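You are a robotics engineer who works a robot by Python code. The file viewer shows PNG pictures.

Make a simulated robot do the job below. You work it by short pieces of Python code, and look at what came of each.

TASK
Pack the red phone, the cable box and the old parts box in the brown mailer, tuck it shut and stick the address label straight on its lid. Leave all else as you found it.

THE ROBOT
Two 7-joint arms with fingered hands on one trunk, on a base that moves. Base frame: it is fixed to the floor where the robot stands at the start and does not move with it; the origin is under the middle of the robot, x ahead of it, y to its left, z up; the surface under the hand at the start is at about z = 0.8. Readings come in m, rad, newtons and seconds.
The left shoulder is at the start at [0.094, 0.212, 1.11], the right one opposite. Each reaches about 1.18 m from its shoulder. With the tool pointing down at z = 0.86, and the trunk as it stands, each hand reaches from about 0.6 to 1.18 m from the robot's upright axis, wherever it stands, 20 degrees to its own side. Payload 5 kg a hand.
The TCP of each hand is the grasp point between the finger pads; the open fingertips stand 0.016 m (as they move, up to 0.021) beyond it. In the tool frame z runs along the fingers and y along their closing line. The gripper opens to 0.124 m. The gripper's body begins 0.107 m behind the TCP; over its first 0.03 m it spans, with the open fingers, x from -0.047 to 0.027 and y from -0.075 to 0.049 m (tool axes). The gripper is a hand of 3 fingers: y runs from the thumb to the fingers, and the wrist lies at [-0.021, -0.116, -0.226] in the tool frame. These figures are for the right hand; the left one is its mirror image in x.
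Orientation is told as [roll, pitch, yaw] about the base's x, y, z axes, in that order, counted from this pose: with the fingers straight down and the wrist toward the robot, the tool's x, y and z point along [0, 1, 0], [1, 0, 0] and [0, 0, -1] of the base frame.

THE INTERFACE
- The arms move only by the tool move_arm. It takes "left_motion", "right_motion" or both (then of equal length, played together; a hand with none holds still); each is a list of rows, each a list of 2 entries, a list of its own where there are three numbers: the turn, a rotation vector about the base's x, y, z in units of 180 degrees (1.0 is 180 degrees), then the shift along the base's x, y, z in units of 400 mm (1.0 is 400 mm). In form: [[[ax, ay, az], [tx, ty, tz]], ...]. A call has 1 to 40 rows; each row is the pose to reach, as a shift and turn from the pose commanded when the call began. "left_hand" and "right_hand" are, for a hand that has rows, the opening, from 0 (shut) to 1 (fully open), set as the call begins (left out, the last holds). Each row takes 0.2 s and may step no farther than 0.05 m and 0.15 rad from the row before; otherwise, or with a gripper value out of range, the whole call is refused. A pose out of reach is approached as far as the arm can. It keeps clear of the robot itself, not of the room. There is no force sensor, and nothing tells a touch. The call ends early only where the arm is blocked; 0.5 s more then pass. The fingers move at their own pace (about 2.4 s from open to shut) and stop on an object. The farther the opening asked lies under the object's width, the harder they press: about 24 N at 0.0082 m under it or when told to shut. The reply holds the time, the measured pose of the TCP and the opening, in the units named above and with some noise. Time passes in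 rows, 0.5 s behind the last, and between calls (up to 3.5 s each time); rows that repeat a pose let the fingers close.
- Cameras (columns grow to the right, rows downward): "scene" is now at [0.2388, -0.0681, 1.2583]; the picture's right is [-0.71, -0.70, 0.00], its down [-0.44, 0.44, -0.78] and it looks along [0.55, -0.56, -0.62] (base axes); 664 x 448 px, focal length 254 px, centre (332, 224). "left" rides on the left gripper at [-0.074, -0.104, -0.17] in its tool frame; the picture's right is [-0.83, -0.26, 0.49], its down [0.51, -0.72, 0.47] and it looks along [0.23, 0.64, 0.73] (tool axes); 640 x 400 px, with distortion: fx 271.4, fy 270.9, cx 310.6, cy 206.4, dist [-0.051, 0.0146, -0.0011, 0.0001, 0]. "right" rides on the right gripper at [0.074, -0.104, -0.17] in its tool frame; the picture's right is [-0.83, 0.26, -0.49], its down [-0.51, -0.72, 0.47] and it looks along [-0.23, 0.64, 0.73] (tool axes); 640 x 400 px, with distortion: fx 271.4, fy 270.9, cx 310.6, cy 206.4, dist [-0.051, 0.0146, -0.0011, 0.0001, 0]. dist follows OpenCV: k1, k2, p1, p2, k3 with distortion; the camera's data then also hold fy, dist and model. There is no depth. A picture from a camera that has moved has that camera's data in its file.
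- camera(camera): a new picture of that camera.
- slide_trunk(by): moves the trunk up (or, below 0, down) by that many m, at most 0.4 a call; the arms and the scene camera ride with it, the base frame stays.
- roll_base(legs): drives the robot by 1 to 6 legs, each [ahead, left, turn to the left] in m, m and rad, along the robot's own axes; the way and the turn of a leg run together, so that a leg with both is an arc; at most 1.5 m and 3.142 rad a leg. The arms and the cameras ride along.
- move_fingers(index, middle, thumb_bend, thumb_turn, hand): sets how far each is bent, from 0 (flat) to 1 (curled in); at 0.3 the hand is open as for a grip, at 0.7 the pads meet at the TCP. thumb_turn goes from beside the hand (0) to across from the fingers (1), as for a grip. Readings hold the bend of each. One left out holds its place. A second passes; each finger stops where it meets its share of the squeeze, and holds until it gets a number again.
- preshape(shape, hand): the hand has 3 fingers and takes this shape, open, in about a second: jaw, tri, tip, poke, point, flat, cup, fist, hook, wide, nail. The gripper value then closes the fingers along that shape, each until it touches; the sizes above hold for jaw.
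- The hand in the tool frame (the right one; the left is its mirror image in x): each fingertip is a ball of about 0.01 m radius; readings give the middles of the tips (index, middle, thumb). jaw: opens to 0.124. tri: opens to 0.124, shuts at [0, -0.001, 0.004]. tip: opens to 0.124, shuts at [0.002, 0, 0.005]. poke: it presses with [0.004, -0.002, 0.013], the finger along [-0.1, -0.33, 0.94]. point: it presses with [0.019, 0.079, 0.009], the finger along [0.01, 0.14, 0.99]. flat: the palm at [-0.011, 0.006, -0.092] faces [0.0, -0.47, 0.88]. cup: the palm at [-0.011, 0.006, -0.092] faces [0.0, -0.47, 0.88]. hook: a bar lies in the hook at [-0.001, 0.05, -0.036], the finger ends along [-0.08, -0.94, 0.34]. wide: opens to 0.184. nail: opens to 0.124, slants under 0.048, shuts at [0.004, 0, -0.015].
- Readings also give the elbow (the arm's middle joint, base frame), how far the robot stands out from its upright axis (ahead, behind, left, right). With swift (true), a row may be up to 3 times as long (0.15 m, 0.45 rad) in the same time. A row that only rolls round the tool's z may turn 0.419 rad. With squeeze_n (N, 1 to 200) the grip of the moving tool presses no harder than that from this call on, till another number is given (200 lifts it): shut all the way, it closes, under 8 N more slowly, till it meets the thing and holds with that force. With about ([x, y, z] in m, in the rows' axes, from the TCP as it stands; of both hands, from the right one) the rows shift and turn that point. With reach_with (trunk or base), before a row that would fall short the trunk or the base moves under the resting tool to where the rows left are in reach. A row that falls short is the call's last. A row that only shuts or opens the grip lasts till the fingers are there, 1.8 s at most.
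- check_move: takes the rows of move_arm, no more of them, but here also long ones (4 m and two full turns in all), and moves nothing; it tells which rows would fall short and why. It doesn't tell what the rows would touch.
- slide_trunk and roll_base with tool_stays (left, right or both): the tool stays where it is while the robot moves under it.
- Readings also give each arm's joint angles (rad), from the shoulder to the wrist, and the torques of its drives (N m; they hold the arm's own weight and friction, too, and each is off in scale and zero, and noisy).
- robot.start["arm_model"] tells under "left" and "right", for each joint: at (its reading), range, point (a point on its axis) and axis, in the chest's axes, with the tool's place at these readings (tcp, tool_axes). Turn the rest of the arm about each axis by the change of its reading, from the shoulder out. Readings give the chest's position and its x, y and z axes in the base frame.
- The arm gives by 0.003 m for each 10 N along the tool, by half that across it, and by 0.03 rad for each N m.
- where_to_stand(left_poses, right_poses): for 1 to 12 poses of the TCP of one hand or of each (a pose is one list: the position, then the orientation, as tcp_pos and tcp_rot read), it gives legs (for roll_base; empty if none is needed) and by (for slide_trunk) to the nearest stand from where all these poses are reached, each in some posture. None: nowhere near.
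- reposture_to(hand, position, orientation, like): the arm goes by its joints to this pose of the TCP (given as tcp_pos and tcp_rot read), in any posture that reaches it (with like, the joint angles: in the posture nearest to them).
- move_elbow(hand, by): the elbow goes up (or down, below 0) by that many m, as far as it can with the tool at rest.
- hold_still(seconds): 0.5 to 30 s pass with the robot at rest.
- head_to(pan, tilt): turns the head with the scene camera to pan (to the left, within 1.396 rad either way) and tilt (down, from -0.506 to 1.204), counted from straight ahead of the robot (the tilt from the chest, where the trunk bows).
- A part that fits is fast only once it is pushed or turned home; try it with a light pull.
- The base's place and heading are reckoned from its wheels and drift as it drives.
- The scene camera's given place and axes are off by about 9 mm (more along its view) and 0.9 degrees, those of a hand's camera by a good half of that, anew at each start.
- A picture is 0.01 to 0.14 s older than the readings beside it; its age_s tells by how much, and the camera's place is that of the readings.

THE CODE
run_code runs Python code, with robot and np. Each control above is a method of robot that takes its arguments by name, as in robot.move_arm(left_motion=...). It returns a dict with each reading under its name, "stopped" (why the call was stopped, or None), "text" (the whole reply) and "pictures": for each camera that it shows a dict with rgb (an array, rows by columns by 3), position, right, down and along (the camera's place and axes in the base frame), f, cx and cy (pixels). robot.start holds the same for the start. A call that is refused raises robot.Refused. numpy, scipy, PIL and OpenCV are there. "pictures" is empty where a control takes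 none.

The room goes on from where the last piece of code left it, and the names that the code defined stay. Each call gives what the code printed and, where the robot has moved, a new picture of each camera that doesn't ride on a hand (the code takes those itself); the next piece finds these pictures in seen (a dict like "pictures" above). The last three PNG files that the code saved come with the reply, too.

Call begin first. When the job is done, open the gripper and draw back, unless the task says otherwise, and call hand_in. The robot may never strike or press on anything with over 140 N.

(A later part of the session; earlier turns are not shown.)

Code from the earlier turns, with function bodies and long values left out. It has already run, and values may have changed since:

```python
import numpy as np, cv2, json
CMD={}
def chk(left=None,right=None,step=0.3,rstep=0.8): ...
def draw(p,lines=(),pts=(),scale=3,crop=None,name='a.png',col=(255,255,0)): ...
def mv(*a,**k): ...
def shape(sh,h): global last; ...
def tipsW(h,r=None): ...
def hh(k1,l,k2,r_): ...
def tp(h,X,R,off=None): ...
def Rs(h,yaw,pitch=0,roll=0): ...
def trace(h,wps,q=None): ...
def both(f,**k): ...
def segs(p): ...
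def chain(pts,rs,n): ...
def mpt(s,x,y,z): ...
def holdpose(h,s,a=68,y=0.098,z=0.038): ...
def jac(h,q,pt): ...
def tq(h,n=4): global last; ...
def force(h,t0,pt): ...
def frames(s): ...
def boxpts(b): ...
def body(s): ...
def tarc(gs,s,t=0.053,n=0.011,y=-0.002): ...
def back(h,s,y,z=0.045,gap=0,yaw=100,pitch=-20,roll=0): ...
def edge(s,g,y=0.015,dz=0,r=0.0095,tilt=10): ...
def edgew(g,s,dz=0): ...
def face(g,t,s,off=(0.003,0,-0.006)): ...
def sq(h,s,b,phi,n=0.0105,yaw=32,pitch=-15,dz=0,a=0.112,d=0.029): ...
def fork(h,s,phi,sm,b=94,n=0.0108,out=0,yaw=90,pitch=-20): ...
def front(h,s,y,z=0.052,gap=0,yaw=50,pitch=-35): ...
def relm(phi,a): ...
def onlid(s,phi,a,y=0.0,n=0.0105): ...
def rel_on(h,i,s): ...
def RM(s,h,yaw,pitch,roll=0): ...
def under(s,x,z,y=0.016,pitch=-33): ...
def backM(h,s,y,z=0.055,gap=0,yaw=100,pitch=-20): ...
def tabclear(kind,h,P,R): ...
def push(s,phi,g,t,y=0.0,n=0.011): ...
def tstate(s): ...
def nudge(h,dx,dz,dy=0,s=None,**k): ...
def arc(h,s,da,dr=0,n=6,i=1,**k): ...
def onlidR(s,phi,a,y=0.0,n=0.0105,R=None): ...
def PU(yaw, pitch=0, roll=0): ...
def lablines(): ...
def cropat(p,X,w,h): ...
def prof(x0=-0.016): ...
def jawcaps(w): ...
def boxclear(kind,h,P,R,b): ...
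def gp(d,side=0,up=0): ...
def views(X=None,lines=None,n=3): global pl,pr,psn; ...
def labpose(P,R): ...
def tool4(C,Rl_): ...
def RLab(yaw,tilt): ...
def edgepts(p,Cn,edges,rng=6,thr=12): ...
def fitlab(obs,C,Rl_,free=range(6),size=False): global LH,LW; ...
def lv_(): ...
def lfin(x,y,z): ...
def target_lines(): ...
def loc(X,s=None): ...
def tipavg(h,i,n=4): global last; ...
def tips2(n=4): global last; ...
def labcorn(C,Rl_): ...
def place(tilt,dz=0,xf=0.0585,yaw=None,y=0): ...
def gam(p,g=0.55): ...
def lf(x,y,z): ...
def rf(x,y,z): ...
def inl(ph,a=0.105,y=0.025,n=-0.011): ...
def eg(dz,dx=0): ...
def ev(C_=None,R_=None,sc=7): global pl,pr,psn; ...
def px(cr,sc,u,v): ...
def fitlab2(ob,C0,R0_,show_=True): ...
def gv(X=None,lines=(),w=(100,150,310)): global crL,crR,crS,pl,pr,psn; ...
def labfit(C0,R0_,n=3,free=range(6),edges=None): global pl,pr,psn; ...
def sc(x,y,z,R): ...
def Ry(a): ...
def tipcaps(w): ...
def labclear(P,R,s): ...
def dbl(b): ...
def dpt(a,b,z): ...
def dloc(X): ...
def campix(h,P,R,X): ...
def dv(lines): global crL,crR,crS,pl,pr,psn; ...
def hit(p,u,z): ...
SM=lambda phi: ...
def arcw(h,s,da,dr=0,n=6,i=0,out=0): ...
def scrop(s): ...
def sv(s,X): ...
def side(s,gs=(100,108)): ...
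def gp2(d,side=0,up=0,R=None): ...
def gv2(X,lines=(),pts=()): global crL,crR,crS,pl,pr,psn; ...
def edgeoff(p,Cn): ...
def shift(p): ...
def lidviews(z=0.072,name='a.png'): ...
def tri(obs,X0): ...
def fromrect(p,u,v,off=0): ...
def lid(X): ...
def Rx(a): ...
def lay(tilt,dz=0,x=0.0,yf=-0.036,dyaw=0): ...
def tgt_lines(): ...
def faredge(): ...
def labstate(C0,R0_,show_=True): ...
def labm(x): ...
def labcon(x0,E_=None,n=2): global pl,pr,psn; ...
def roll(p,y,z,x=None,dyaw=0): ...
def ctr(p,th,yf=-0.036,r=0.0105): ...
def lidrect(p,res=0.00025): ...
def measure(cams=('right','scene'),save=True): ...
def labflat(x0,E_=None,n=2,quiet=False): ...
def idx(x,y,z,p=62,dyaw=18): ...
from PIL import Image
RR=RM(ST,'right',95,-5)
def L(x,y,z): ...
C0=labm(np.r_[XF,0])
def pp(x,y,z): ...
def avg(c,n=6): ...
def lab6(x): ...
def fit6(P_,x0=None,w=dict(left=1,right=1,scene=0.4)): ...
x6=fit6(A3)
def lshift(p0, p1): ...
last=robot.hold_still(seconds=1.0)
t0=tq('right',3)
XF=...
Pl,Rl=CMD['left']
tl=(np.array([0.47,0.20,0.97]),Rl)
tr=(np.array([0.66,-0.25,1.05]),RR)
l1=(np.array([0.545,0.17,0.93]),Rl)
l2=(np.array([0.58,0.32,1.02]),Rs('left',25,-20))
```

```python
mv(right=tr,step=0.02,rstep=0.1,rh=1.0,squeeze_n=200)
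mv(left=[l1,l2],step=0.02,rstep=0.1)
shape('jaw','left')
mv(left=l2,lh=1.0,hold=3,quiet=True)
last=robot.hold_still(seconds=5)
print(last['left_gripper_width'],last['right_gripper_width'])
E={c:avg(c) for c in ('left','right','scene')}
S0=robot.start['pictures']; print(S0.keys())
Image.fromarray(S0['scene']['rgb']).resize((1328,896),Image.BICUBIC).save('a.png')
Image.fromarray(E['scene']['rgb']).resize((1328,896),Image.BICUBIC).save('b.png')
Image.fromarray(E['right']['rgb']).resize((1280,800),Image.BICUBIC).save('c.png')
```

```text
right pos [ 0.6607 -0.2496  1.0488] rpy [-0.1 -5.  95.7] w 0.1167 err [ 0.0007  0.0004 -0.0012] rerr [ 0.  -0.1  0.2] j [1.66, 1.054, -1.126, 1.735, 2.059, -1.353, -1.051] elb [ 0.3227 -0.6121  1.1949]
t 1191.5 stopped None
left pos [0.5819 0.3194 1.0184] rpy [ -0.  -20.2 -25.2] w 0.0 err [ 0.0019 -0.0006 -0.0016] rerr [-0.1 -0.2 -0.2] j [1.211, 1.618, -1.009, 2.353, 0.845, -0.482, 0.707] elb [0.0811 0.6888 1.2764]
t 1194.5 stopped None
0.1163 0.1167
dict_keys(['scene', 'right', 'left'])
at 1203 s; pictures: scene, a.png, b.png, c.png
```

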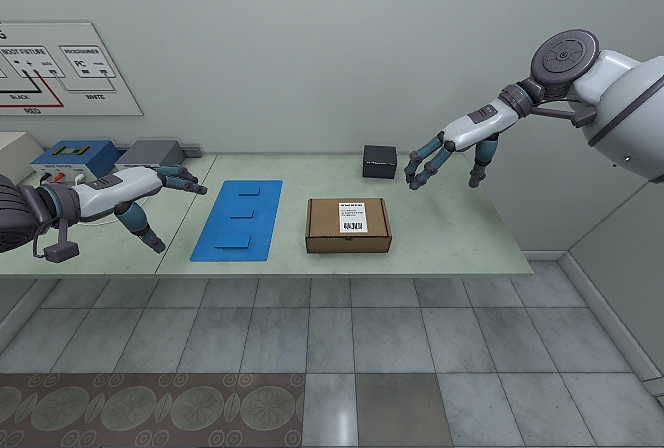

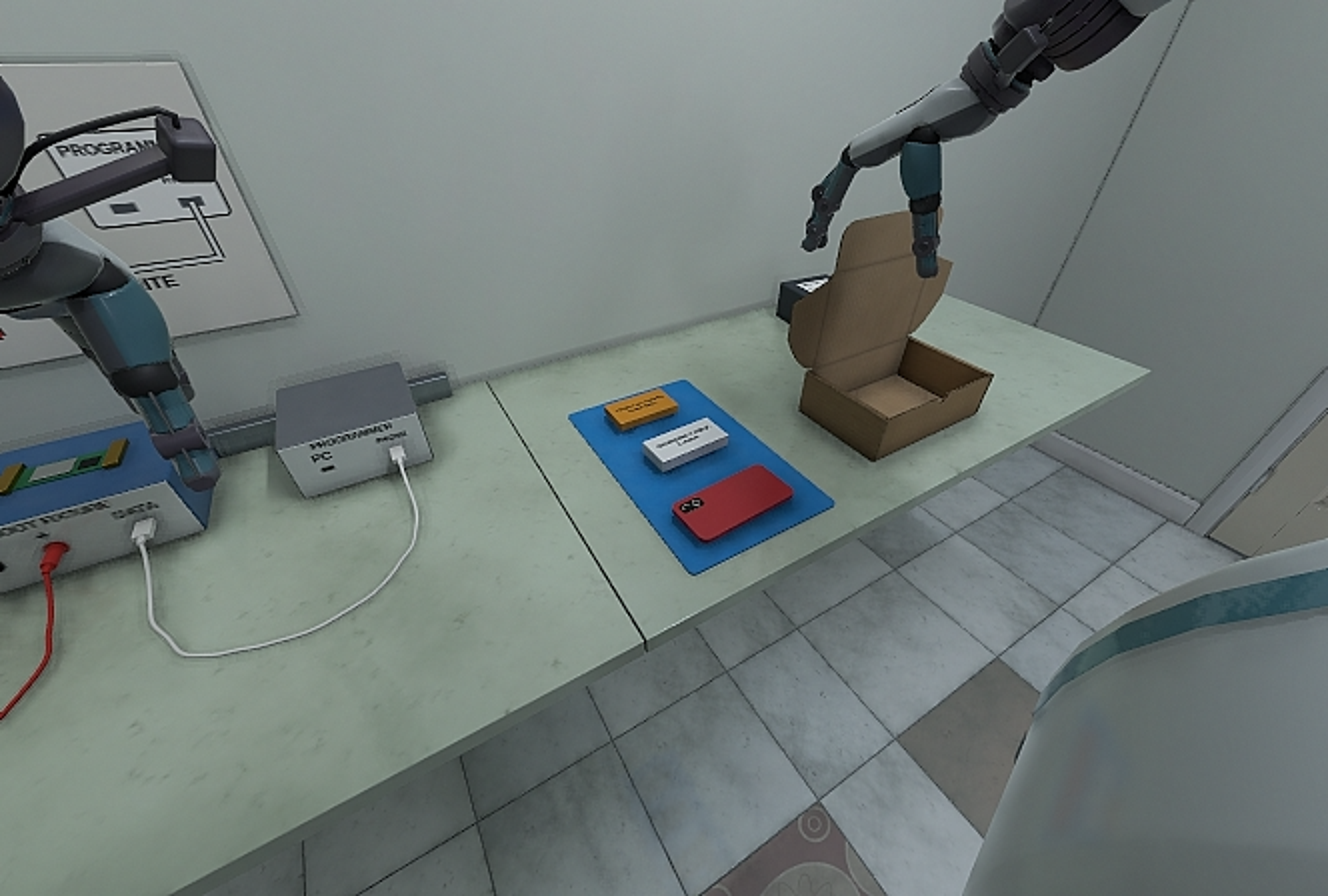

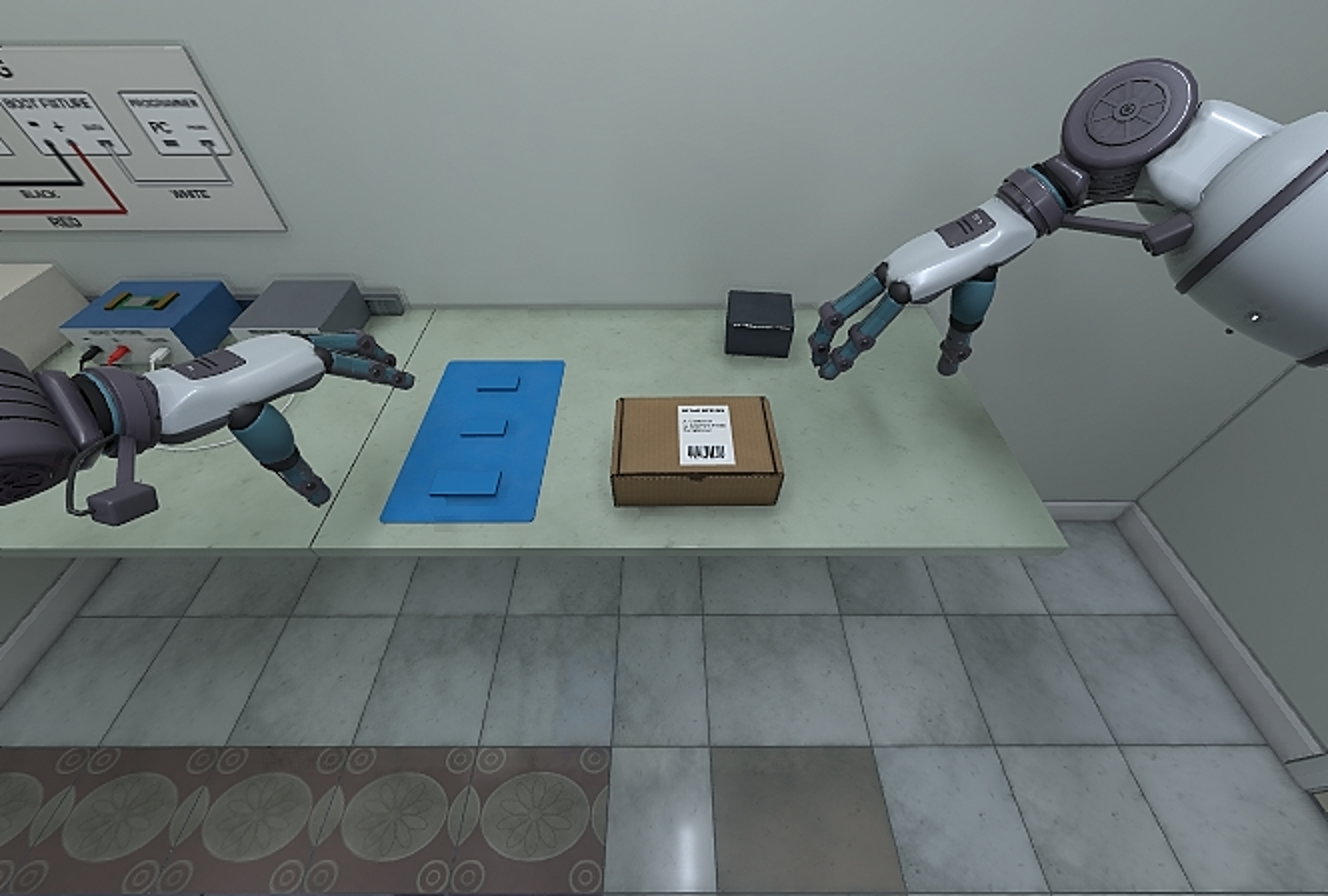

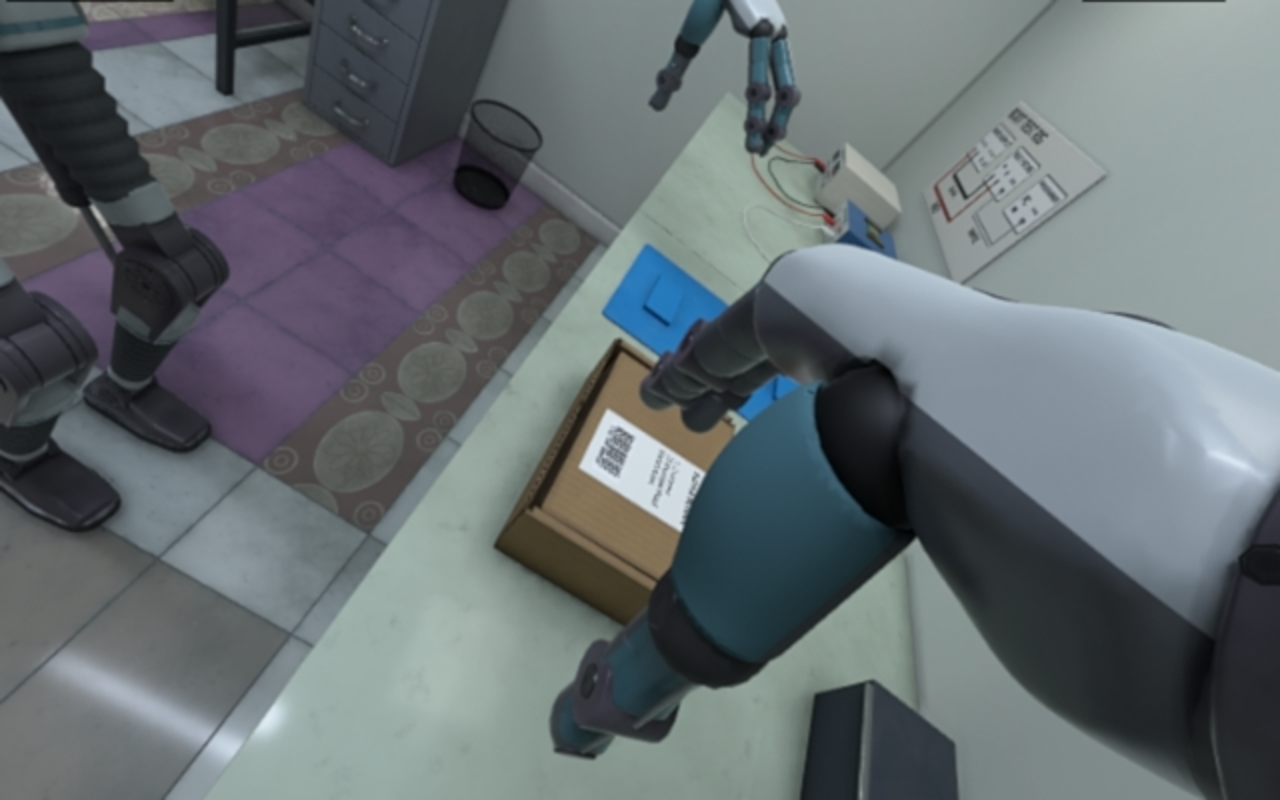

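```python
last=robot.hold_still(seconds=10)
E={c:avg(c) for c in ('left','right','scene')}
draw(gam(E['scene'],0.7),[lab6(x6)],(),scale=9,crop=cropat(E['scene'],C0[0],120,90),name='a.png')
draw(gam(E['left'],0.7),[lab6(x6)],(),scale=7,crop=cropat(E['left'],C0[0],160,120),name='b.png')
draw(gam(E['right'],0.7),[lab6(x6)],(),scale=5,crop=cropat(E['right'],C0[0],220,180),name='c.png')
```

```text
at 1217 s; pictures: scene, a.png, b.png, c.png
```

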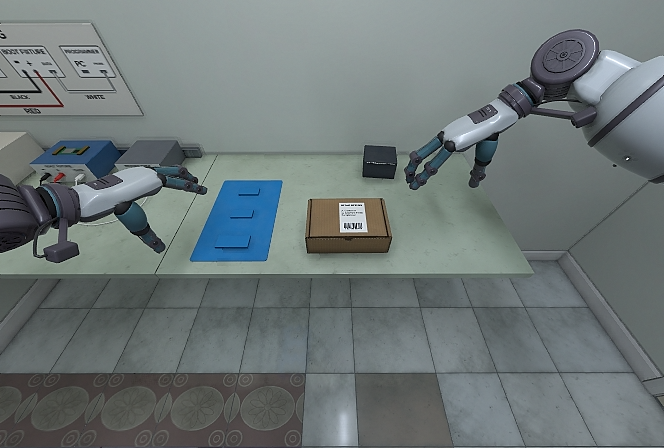

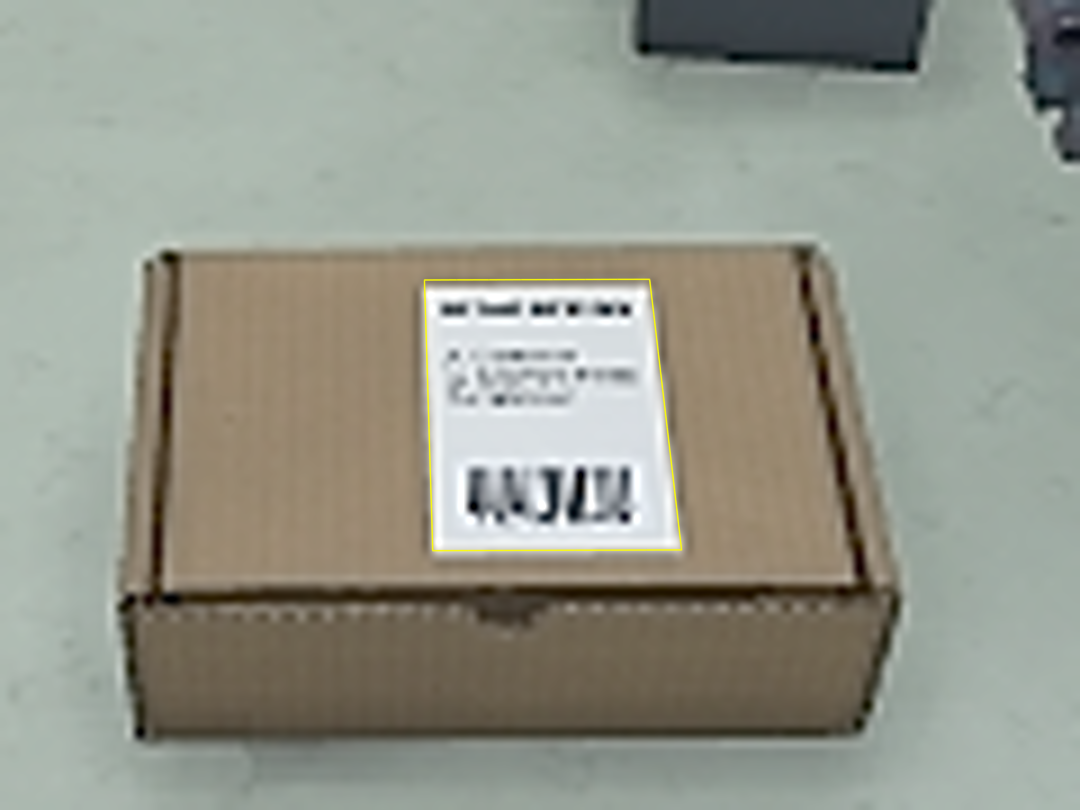

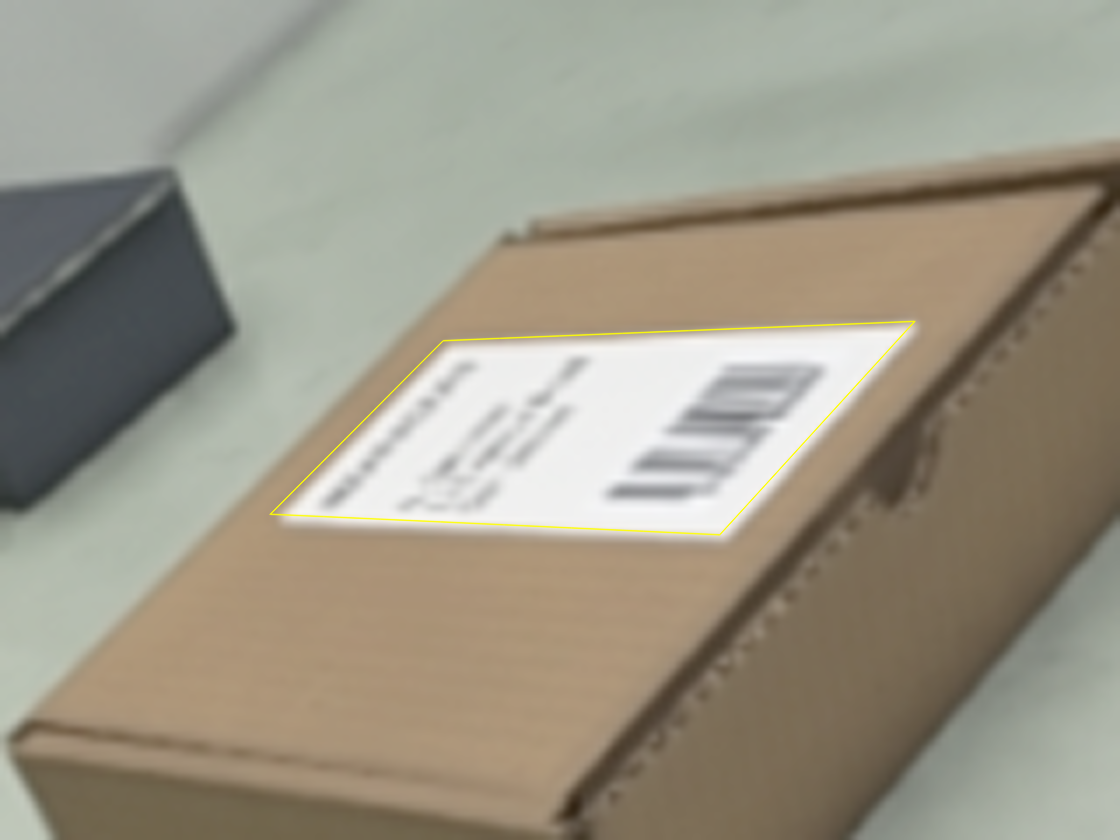

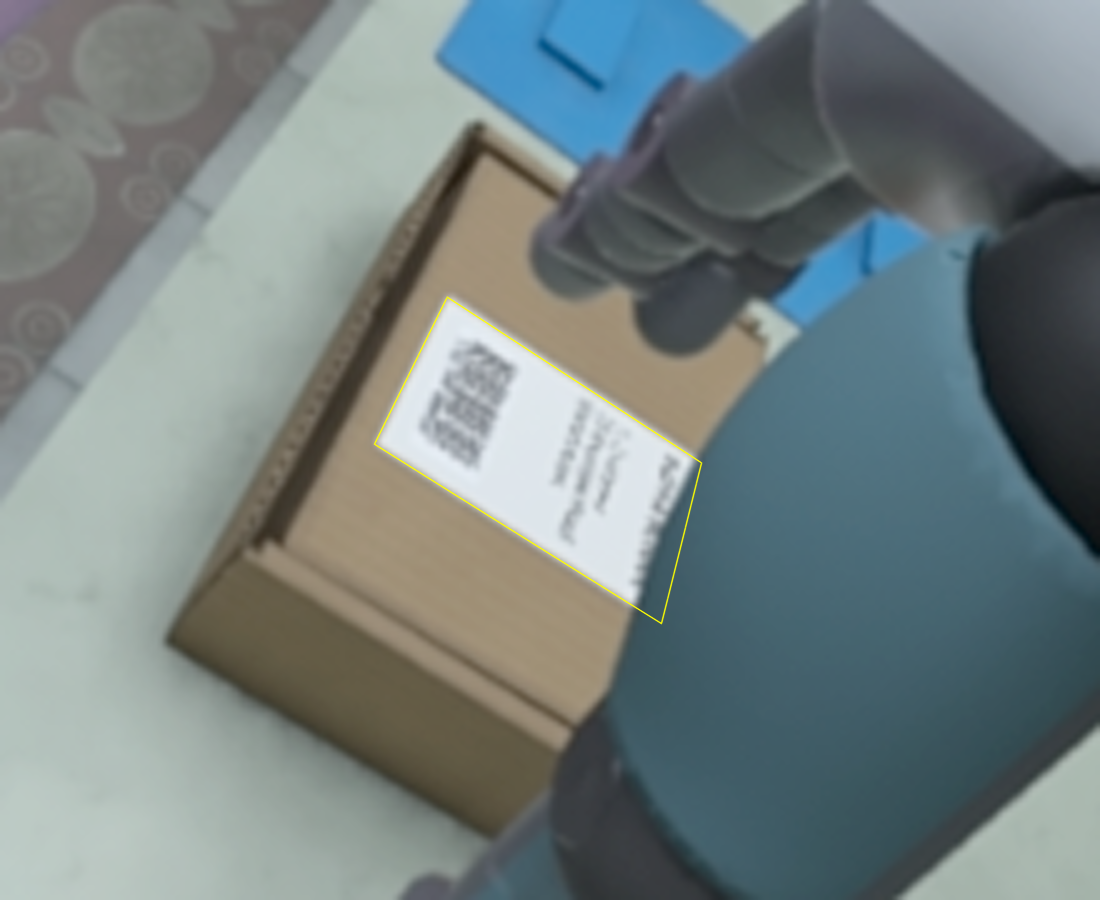

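Request:
hand_in()

```text
Handed in.
```

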